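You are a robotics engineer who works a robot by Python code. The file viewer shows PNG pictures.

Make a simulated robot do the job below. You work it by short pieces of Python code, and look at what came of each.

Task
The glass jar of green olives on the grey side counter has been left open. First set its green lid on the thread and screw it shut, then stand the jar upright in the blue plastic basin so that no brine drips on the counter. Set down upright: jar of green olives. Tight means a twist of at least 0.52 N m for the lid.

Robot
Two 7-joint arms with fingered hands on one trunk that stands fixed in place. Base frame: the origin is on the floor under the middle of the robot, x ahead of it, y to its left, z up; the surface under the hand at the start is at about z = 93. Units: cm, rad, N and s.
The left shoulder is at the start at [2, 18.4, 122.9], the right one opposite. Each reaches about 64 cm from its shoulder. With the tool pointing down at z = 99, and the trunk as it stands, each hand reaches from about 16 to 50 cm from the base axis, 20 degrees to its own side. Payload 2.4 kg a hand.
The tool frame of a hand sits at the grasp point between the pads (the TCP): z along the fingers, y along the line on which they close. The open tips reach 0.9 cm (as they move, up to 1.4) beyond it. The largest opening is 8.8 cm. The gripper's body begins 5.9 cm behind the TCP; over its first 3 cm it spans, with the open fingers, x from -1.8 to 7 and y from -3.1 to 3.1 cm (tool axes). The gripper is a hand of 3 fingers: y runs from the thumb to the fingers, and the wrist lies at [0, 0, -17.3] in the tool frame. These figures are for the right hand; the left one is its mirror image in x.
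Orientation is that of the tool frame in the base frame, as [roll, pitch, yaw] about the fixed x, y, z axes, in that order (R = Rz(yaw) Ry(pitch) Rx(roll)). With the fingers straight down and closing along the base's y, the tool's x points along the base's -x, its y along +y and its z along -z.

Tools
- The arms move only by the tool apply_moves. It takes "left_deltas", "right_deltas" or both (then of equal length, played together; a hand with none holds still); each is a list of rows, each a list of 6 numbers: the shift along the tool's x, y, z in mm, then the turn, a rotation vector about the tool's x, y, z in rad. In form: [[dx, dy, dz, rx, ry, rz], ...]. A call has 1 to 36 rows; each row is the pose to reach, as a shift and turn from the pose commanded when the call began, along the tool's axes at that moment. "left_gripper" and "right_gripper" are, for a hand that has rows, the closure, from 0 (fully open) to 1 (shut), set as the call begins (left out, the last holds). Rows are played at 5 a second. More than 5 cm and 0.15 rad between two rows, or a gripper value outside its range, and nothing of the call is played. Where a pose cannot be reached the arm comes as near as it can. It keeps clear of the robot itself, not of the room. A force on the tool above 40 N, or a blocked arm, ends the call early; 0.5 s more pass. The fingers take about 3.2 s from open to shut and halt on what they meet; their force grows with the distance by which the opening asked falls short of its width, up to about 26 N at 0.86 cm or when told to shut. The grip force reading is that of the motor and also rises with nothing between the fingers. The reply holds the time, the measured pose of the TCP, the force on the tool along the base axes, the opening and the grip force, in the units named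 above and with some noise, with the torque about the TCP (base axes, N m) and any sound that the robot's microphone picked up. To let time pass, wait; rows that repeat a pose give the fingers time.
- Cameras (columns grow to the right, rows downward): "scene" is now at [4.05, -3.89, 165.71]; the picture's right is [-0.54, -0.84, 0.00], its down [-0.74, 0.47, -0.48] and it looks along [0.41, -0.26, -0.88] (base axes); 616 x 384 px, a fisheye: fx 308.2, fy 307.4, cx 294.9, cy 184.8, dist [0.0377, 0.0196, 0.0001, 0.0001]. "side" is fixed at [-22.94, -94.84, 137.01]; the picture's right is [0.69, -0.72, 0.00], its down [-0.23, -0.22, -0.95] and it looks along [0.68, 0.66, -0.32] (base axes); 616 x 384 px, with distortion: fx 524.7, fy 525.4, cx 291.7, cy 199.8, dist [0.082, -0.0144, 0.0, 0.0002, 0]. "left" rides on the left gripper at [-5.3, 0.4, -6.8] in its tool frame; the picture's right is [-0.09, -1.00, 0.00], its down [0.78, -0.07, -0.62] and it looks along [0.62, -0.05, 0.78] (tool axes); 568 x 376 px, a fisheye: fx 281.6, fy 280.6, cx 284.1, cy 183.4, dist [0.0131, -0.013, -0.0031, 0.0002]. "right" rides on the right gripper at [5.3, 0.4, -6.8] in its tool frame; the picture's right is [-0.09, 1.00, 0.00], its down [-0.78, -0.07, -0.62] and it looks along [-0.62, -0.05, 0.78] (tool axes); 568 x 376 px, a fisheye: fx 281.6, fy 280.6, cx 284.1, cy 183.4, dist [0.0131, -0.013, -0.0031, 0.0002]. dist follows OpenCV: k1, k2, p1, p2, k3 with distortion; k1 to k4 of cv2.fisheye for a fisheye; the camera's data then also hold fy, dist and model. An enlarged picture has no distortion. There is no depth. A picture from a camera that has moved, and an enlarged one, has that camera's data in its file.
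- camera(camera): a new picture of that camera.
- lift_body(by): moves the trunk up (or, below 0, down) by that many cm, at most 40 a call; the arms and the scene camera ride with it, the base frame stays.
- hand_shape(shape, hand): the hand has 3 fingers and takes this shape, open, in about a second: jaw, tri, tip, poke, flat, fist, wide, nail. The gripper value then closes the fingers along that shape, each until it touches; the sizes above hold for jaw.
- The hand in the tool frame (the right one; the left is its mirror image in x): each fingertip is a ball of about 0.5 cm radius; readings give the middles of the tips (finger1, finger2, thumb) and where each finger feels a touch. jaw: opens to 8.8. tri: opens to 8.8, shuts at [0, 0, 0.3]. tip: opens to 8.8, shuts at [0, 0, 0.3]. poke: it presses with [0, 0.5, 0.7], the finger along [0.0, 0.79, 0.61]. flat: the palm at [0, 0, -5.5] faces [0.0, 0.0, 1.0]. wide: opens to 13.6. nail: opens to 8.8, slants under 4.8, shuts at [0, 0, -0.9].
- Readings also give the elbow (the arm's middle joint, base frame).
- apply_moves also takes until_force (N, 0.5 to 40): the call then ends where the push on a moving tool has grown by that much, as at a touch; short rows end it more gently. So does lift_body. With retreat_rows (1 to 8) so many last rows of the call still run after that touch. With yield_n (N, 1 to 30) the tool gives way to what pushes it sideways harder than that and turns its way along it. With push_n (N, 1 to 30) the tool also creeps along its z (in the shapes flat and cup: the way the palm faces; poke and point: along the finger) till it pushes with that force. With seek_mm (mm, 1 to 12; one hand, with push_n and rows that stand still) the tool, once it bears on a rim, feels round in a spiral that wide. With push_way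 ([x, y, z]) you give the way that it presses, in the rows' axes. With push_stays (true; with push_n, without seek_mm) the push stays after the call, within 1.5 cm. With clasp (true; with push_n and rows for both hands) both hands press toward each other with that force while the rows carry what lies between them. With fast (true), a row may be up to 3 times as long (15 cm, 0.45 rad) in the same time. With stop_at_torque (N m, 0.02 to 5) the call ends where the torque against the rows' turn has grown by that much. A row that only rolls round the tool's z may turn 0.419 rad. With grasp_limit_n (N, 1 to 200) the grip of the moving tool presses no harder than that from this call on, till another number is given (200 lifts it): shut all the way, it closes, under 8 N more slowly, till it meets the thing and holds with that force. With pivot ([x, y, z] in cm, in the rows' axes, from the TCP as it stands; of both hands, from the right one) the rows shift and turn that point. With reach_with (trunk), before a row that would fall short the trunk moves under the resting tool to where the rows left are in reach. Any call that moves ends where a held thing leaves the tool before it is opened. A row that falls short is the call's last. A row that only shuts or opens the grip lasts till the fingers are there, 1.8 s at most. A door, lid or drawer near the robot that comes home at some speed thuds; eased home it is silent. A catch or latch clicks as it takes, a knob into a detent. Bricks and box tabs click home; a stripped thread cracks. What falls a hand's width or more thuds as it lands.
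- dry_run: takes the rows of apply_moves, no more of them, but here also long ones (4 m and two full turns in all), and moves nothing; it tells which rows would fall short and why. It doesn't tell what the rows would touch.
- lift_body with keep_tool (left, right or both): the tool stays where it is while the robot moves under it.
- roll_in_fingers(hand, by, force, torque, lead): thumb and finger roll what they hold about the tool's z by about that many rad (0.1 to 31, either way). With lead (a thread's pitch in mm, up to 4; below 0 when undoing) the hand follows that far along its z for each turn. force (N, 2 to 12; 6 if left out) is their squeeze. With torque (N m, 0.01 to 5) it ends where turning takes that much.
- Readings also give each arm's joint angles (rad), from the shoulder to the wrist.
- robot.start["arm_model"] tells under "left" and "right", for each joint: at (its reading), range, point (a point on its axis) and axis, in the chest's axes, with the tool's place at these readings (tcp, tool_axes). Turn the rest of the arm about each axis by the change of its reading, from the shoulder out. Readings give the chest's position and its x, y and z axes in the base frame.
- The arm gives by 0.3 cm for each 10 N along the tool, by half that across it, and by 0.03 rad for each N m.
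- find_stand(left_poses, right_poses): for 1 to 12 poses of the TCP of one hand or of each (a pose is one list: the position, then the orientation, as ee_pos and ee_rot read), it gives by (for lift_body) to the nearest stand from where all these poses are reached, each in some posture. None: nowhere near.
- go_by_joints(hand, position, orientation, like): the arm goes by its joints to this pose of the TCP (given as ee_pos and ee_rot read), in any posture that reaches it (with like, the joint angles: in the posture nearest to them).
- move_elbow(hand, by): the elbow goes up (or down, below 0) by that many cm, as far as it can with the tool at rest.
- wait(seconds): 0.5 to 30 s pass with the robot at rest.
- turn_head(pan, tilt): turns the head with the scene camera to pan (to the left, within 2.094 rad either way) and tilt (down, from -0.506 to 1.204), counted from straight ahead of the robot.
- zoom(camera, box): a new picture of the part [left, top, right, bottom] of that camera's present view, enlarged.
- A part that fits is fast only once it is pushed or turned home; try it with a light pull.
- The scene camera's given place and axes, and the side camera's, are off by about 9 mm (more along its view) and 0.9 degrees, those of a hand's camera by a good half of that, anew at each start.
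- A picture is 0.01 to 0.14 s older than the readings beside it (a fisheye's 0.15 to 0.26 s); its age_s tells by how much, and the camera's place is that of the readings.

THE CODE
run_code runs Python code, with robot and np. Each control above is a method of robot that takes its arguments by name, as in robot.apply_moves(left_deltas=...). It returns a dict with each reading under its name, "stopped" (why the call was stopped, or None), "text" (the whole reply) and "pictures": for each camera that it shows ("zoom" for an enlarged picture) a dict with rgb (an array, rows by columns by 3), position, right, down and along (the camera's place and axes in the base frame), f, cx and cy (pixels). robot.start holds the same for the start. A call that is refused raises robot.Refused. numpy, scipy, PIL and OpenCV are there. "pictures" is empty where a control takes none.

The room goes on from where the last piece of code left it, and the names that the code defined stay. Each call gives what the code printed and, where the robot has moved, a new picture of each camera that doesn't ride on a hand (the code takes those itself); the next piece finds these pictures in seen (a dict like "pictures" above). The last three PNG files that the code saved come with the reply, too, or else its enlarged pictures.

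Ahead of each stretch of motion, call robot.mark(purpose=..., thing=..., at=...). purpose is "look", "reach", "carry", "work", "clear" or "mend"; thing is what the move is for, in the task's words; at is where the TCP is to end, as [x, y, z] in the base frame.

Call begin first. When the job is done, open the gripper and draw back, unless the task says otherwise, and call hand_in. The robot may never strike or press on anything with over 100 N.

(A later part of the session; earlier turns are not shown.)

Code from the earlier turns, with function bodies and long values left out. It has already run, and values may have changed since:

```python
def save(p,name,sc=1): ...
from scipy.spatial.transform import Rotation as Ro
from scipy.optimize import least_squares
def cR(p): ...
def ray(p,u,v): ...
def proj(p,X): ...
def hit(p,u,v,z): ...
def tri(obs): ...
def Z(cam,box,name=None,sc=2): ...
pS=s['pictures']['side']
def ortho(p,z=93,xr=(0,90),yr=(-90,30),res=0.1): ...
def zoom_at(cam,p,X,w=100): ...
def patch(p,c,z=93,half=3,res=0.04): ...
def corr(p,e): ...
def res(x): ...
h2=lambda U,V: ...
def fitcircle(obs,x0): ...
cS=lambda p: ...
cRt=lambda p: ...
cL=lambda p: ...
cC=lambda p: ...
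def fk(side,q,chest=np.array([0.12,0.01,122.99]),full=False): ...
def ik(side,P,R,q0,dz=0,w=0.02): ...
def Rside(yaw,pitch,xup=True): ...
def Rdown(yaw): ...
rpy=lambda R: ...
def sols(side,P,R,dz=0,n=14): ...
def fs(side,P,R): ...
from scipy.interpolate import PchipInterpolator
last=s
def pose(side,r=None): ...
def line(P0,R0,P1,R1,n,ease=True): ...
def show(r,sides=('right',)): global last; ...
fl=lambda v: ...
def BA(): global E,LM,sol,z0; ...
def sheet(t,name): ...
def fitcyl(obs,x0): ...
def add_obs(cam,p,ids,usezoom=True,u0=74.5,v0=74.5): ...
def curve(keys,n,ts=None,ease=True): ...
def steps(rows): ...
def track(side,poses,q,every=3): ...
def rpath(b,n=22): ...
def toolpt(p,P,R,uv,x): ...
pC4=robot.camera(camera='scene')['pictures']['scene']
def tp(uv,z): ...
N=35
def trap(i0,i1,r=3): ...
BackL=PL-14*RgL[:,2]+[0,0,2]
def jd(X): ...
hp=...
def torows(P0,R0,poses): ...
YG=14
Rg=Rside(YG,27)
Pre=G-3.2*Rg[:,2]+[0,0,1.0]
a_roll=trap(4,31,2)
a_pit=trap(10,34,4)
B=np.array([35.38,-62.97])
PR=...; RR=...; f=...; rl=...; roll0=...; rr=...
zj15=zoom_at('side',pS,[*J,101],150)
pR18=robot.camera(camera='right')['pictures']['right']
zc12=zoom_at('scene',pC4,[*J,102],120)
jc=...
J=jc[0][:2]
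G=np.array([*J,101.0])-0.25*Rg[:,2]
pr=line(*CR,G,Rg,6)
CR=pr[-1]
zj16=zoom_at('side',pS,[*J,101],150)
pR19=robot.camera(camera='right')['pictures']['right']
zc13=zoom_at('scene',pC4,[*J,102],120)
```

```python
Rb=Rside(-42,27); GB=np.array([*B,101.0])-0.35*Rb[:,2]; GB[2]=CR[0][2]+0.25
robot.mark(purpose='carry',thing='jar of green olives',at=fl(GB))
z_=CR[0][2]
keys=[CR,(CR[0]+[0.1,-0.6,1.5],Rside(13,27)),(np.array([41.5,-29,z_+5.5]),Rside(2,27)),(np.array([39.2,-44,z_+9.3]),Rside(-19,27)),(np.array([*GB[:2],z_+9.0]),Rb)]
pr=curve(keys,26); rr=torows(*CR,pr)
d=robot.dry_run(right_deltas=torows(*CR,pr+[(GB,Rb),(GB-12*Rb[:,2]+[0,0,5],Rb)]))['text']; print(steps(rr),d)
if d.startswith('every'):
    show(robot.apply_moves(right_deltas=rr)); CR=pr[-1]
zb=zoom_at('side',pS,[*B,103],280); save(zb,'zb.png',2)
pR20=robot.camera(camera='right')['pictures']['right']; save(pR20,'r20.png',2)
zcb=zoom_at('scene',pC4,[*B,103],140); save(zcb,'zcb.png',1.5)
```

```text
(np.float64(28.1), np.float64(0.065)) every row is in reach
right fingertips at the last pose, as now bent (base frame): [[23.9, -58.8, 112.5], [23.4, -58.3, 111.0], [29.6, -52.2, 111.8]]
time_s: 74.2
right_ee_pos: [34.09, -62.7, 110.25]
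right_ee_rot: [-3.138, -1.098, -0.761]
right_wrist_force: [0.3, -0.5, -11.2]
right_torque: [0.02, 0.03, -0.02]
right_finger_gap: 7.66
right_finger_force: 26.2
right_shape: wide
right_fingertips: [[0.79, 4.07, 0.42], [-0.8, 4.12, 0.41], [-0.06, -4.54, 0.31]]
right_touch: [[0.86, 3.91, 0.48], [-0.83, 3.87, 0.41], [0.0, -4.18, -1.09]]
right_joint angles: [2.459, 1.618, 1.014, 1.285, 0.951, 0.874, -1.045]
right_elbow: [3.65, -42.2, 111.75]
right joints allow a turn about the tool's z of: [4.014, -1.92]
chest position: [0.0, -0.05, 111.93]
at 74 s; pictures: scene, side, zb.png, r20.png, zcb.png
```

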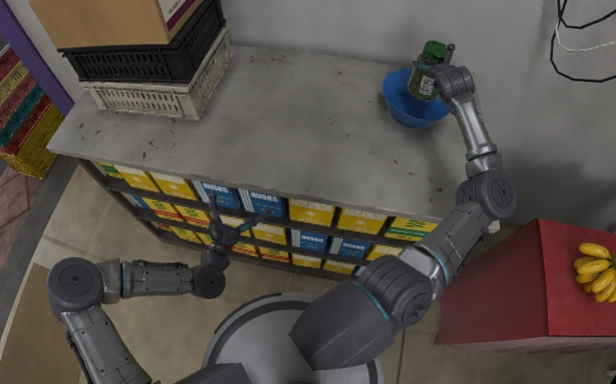

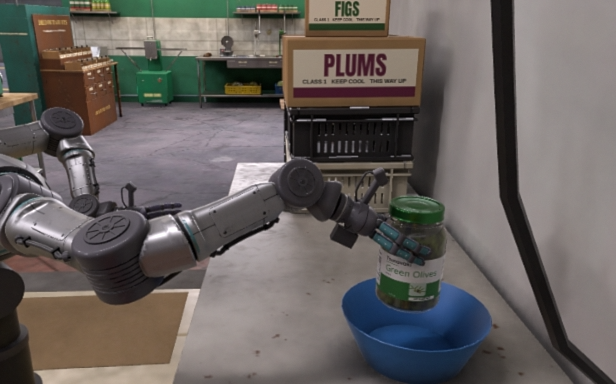

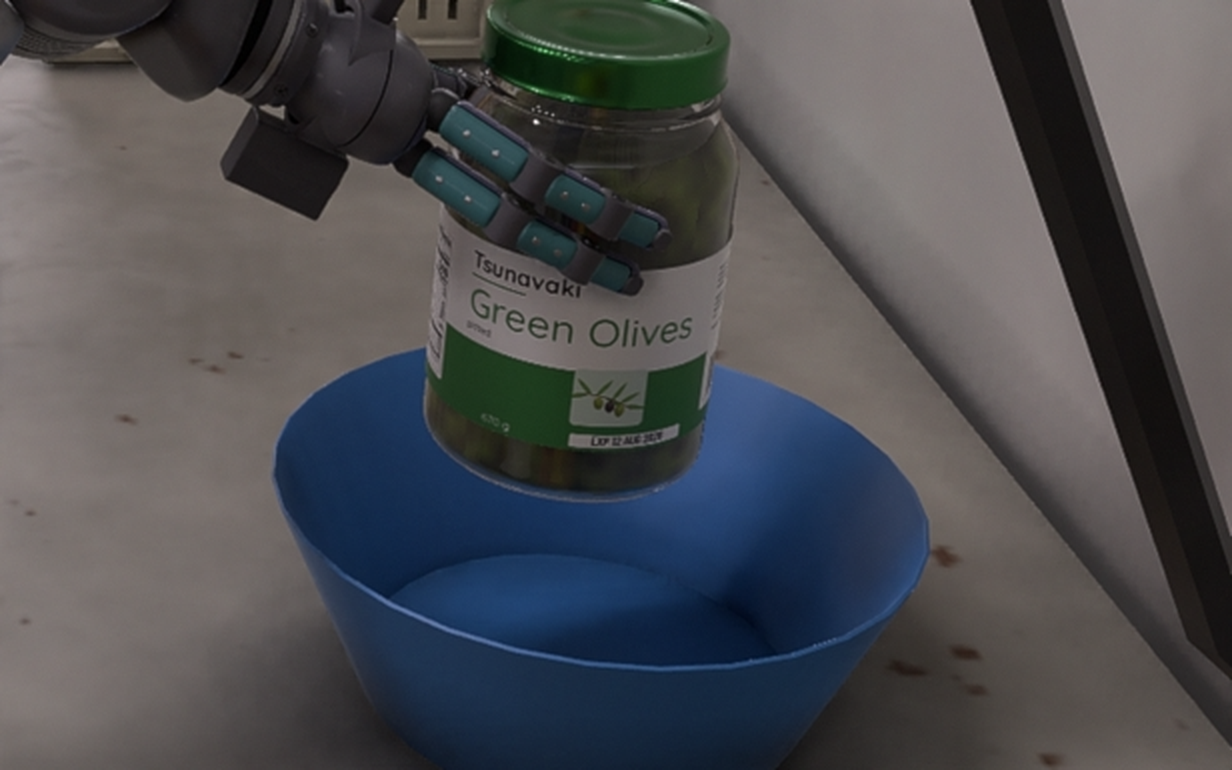

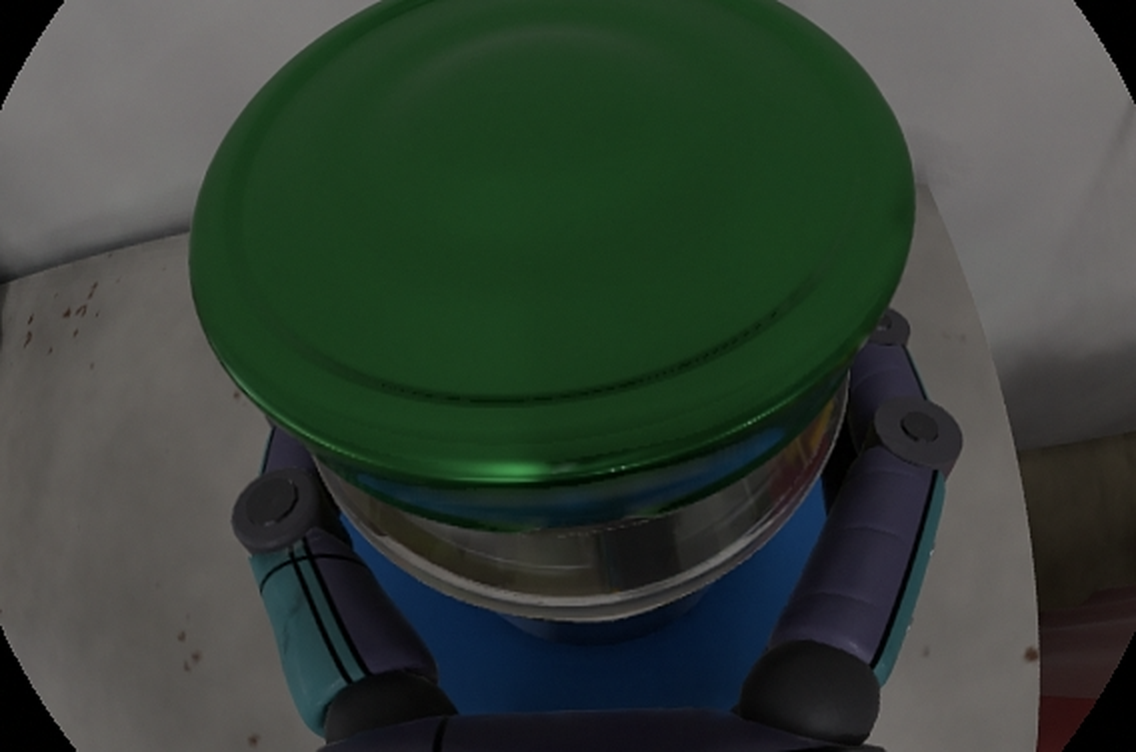

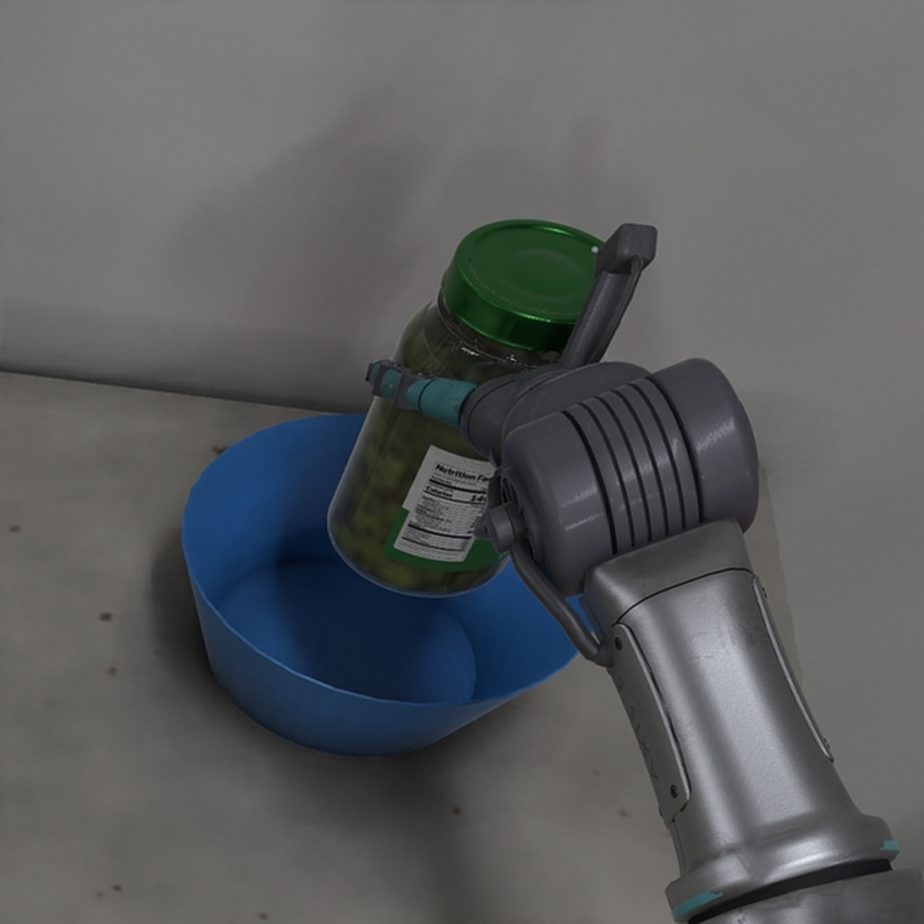

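```python
PR,RR=pose('right')
T=np.array([35.2,-62.8,0])
zs=[109.6,108.6,107.6,106.6,105.6,104.6,103.6,102.8,102.3,102.0,101.75,101.5,101.3,101.1]
pr=[(np.r_[PR[:2]+(T[:2]-PR[:2])*min(1,(i+1)/4),z_],RR) for i,z_ in enumerate(zs)]
show(robot.apply_moves(right_deltas=torows(PR,RR,pr),until_force=8.0))
zb2=zoom_at('side',pS,[*B,101],280); save(zb2,'zb2.png',2)
zcb2=zoom_at('scene',pC4,[*B,100],140); save(zcb2,'zcb2.png',1.5)
```

```text
time_s: 78.9
right_ee_pos: [35.1, -62.61, 101.8]
right_ee_rot: [3.141, -1.099, -0.756]
right_wrist_force: [-0.4, -0.6, -7.0]
right_torque: [-0.1, 0.06, 0.03]
right_finger_gap: 7.66
right_finger_force: 25.8
right_shape: wide
right_fingertips: [[0.77, 3.97, 0.44], [-0.8, 4.07, 0.39], [0.1, -4.67, 0.2]]
right_touch: [[0.78, 3.82, 0.37], [-0.86, 3.85, 0.42], [0.05, -4.35, -1.15]]
right_joint angles: [2.293, 1.611, 0.791, 1.267, 0.82, 0.576, -0.712]
right_elbow: [4.18, -42.31, 111.4]
right joints allow a turn about the tool's z of: [3.665, -2.269]
chest position: [0.1, -0.11, 111.86]
stopped in row 14 (right hand): the force on the tool changed by as much as was asked; the commanded pose now lies on the row's line, as far along as the tool got
at 79 s; pictures: scene, side, zb2.png, zcb2.png
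```

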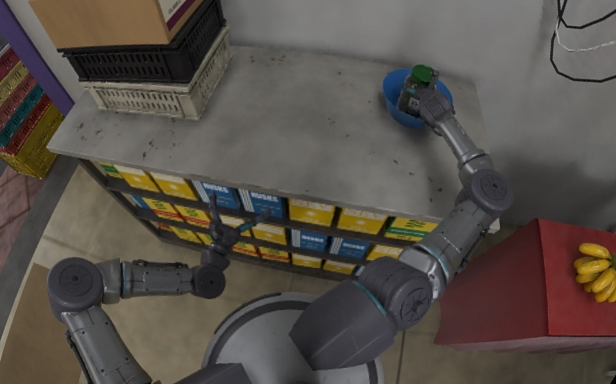

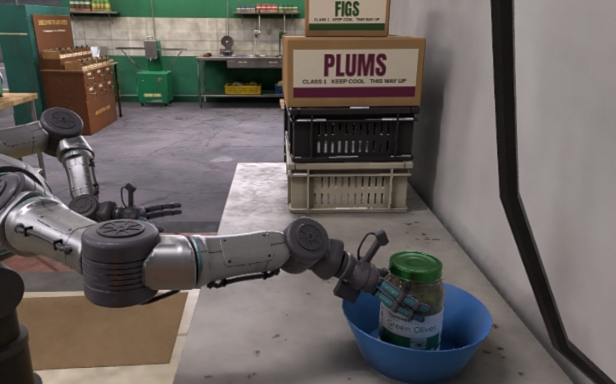

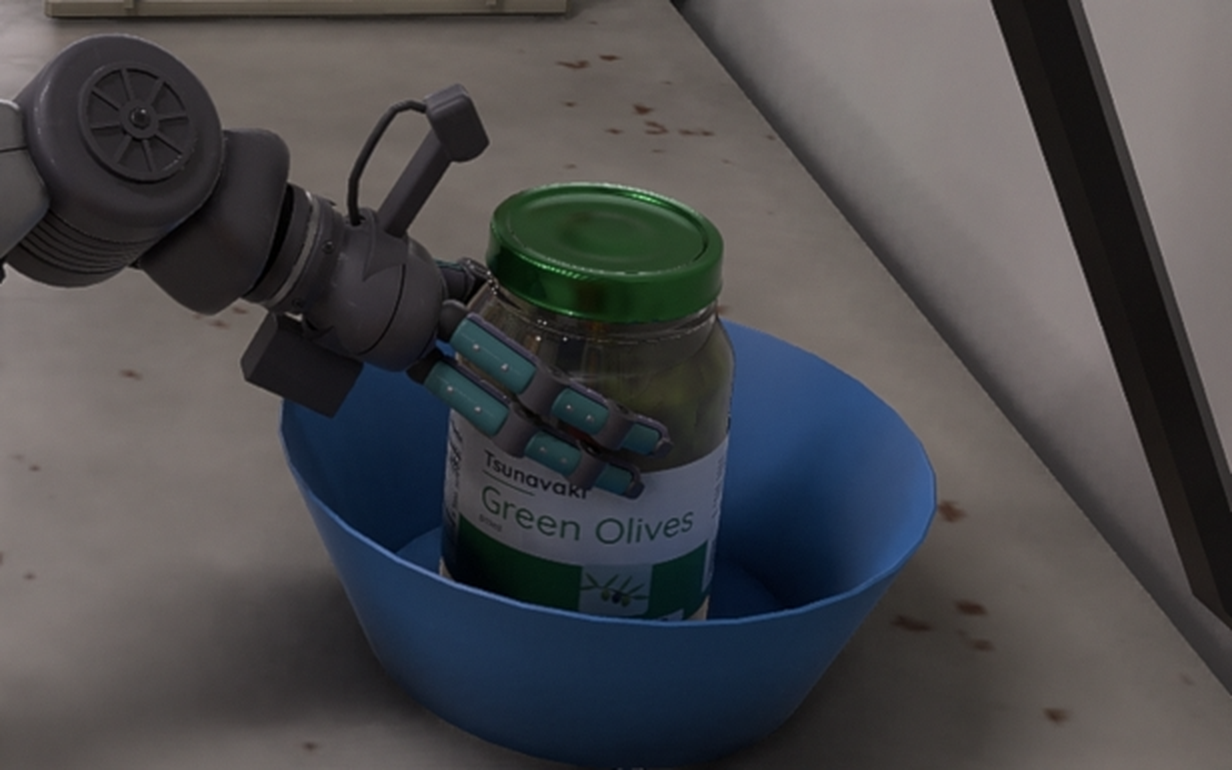

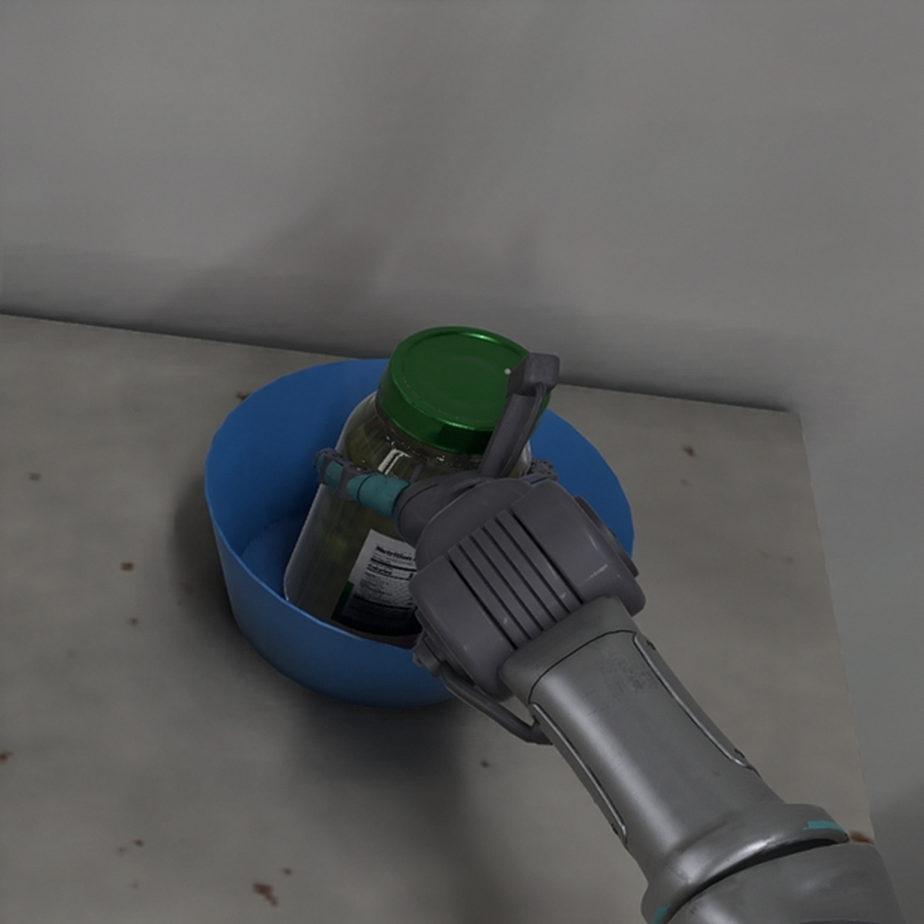

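```python
PR,RR=pose('right')
End=PR-13*RR[:,2]+[0,0,4]
robot.mark(purpose='clear',thing='jar of green olives',at=fl(End))
show(robot.apply_moves(right_deltas=torows(PR,RR,[(PR-[0,0,0.15],RR)]*4),right_gripper=0.16))
if last['right_finger_gap']>10 and not last['stopped']:
    PR,RR=pose('right')
    show(robot.apply_moves(right_deltas=torows(PR,RR,line(PR,RR,End,RR,11)),right_gripper=0.05),('left','right'))
zb3=zoom_at('side',pS,[*B,101],220); save(zb3,'zb3.png',2)
zcb3=zoom_at('scene',pC4,[*B,100],140); save(zcb3,'zcb3.png',1.5)
zs3=Z('side',[190,180,450,342],'zs3.png')
```

```text
time_s: 80.3
right_ee_pos: [35.2, -62.71, 101.76]
right_ee_rot: [-3.136, -1.1, -0.761]
right_wrist_force: [0.1, 0.0, -1.0]
right_mean force: [-0.29, 0.71, -0.48]
right_torque: [-0.03, 0.0, 0.02]
right_finger_gap: 12.45
right_finger_force: 0.2
right_shape: wide
right_fingertips: [[0.79, 6.1, -0.29], [-0.79, 5.76, 0.0], [-0.04, -6.39, -0.6]]
right_joint angles: [2.286, 1.604, 0.782, 1.262, 0.82, 0.564, -0.698]
right_elbow: [4.09, -42.25, 110.93]
right joints allow a turn about the tool's z of: [3.665, -2.269]
chest position: [0.08, -0.07, 111.87]
time_s: 83.5
left_ee_pos: [32.68, -8.83, 99.96]
left_ee_rot: [3.046, 1.537, 2.154]
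left_wrist_force: [0.5, -0.4, 0.4]
left_torque: [-0.01, -0.02, 0.0]
left_finger_gap: 11.04
left_finger_force: 0.1
left_shape: wide
left_fingertips: [[-0.83, 5.92, -0.32], [0.79, 6.01, -0.27], [-0.06, -6.07, -0.42]]
left_joint angles: [1.728, 0.229, 0.88, 2.142, -0.546, 1.131, 0.686]
left_elbow: [25.8, 21.68, 114.1]
right_ee_pos: [26.77, -54.64, 111.48]
right_ee_rot: [-3.136, -1.1, -0.761]
right_wrist_force: [0.1, -0.1, -0.3]
right_torque: [0.04, -0.01, 0.03]
right_finger_gap: 12.79
right_finger_force: 0.1
right_shape: wide
right_fingertips: [[0.81, 7.04, -1.0], [-0.76, 6.94, -1.05], [0.04, -6.92, -1.1]]
right_joint angles: [2.417, 1.974, 1.356, 1.965, 0.805, 1.323, -0.969]
right_elbow: [-2.37, -41.4, 106.13]
right joints allow a turn about the tool's z of: [4.189, -2.094]
chest position: [0.08, -0.07, 111.87]
at 84 s; pictures: scene, side, zb3.png, zcb3.png, zs3.png
```

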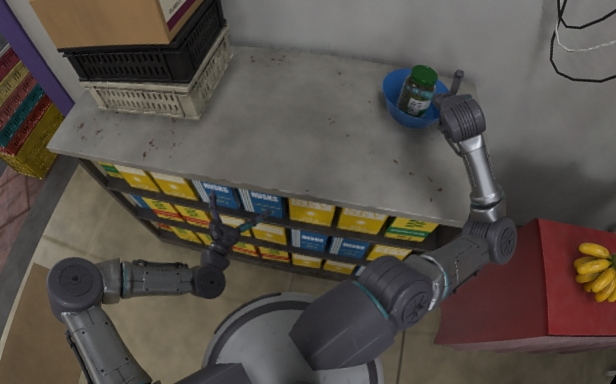

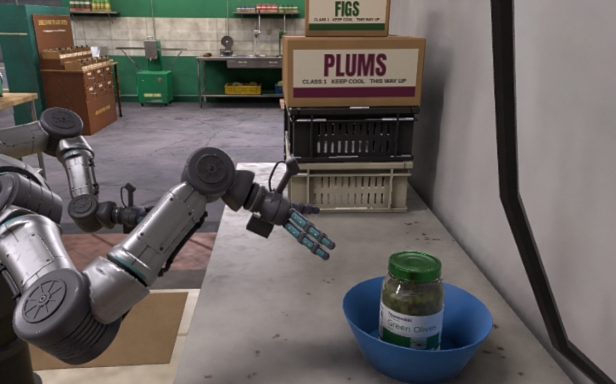

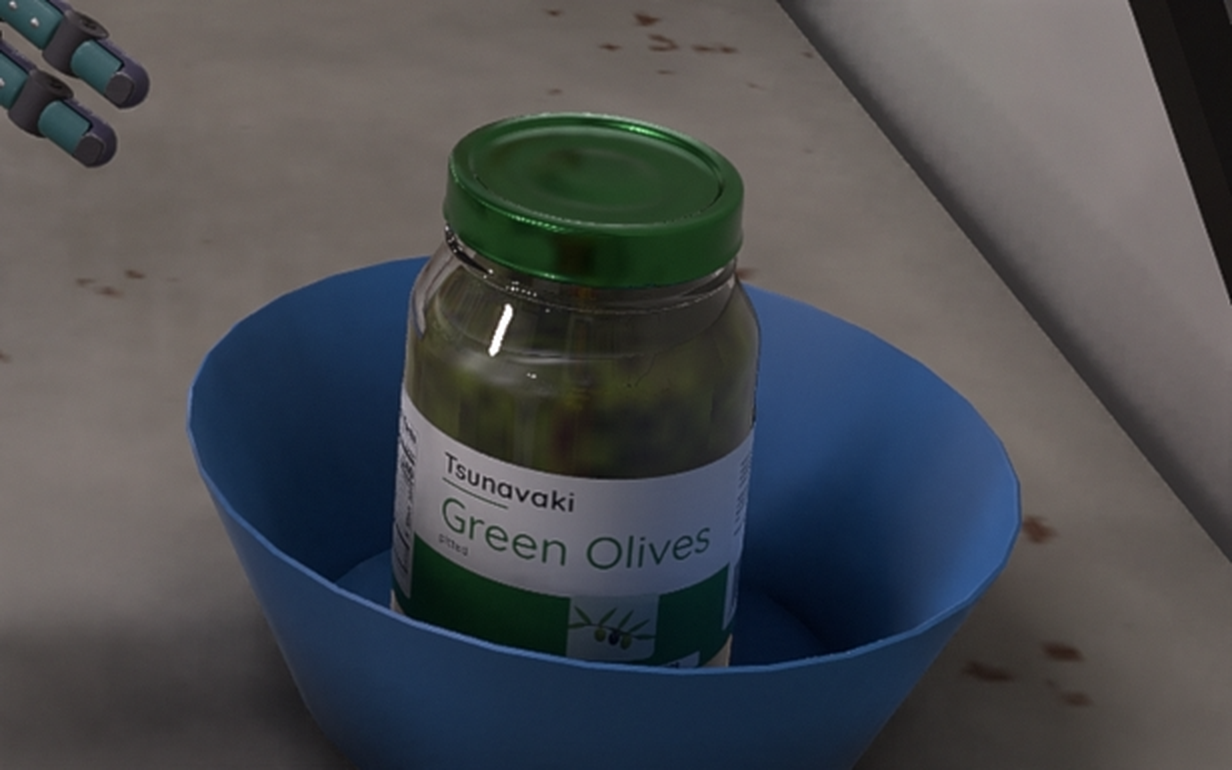

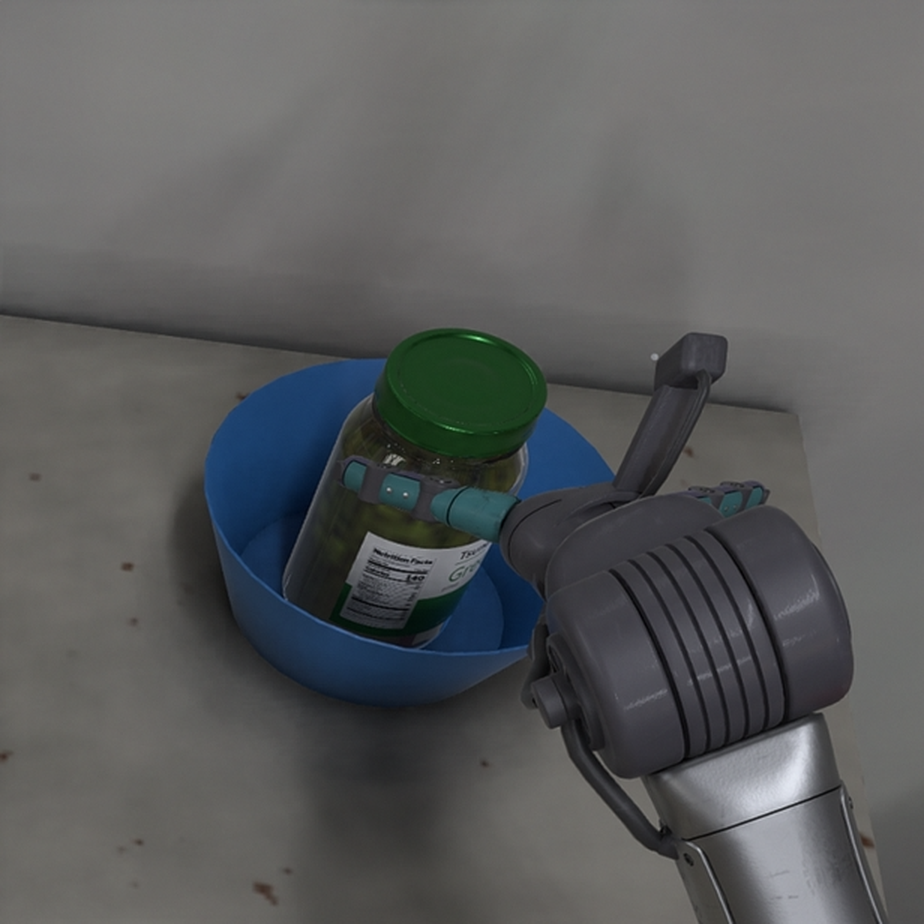

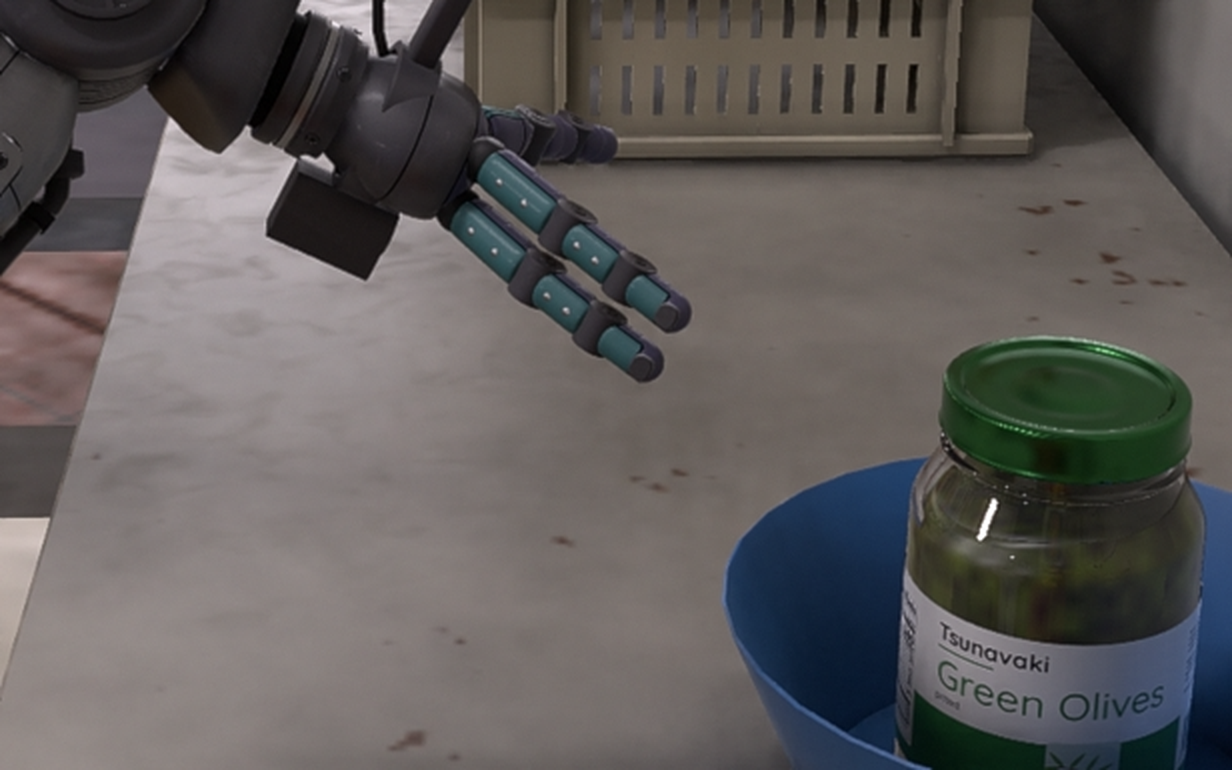

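```python
k=2/1.5
print('lid',fitcyl([(cS(zb3),(447,170)),(cS(zb3),(743,190)),(cC(zcb3),(385*k,366*k)),(cC(zcb3),(547*k,395*k))],[*B,3.4]))
print('foot',fitcyl([(cS(zb3),(392,590)),(cS(zb3),(735,620)),(cC(zcb3),(287*k,572*k)),(cC(zcb3),(452*k,612*k))],[*B,4.2]))
rim=np.array([hit(cS(zb3),*h2(*uv),99.85)[:2] for uv in [(187,420),(1021,510),(700,675),(400,260),(420,627),(870,328)]])
print('basin',least_squares(lambda x:np.linalg.norm(rim-x[:2],axis=1)-x[2],[*B,10]).x,'was',B)
```

```text
lid (array([ 35.458, -62.494,   3.425]), array([ 0.036,  0.033, -0.032, -0.036]))
foot (array([ 35.412, -62.593,   4.162]), array([ 0.058,  0.051, -0.051, -0.058]))
basin [ 35.544 -63.044  10.015] was [ 35.38 -62.97]
at 84 s; pictures: none, as the robot has not moved
```

Request:
hand_in()

```text
Handed in.
```

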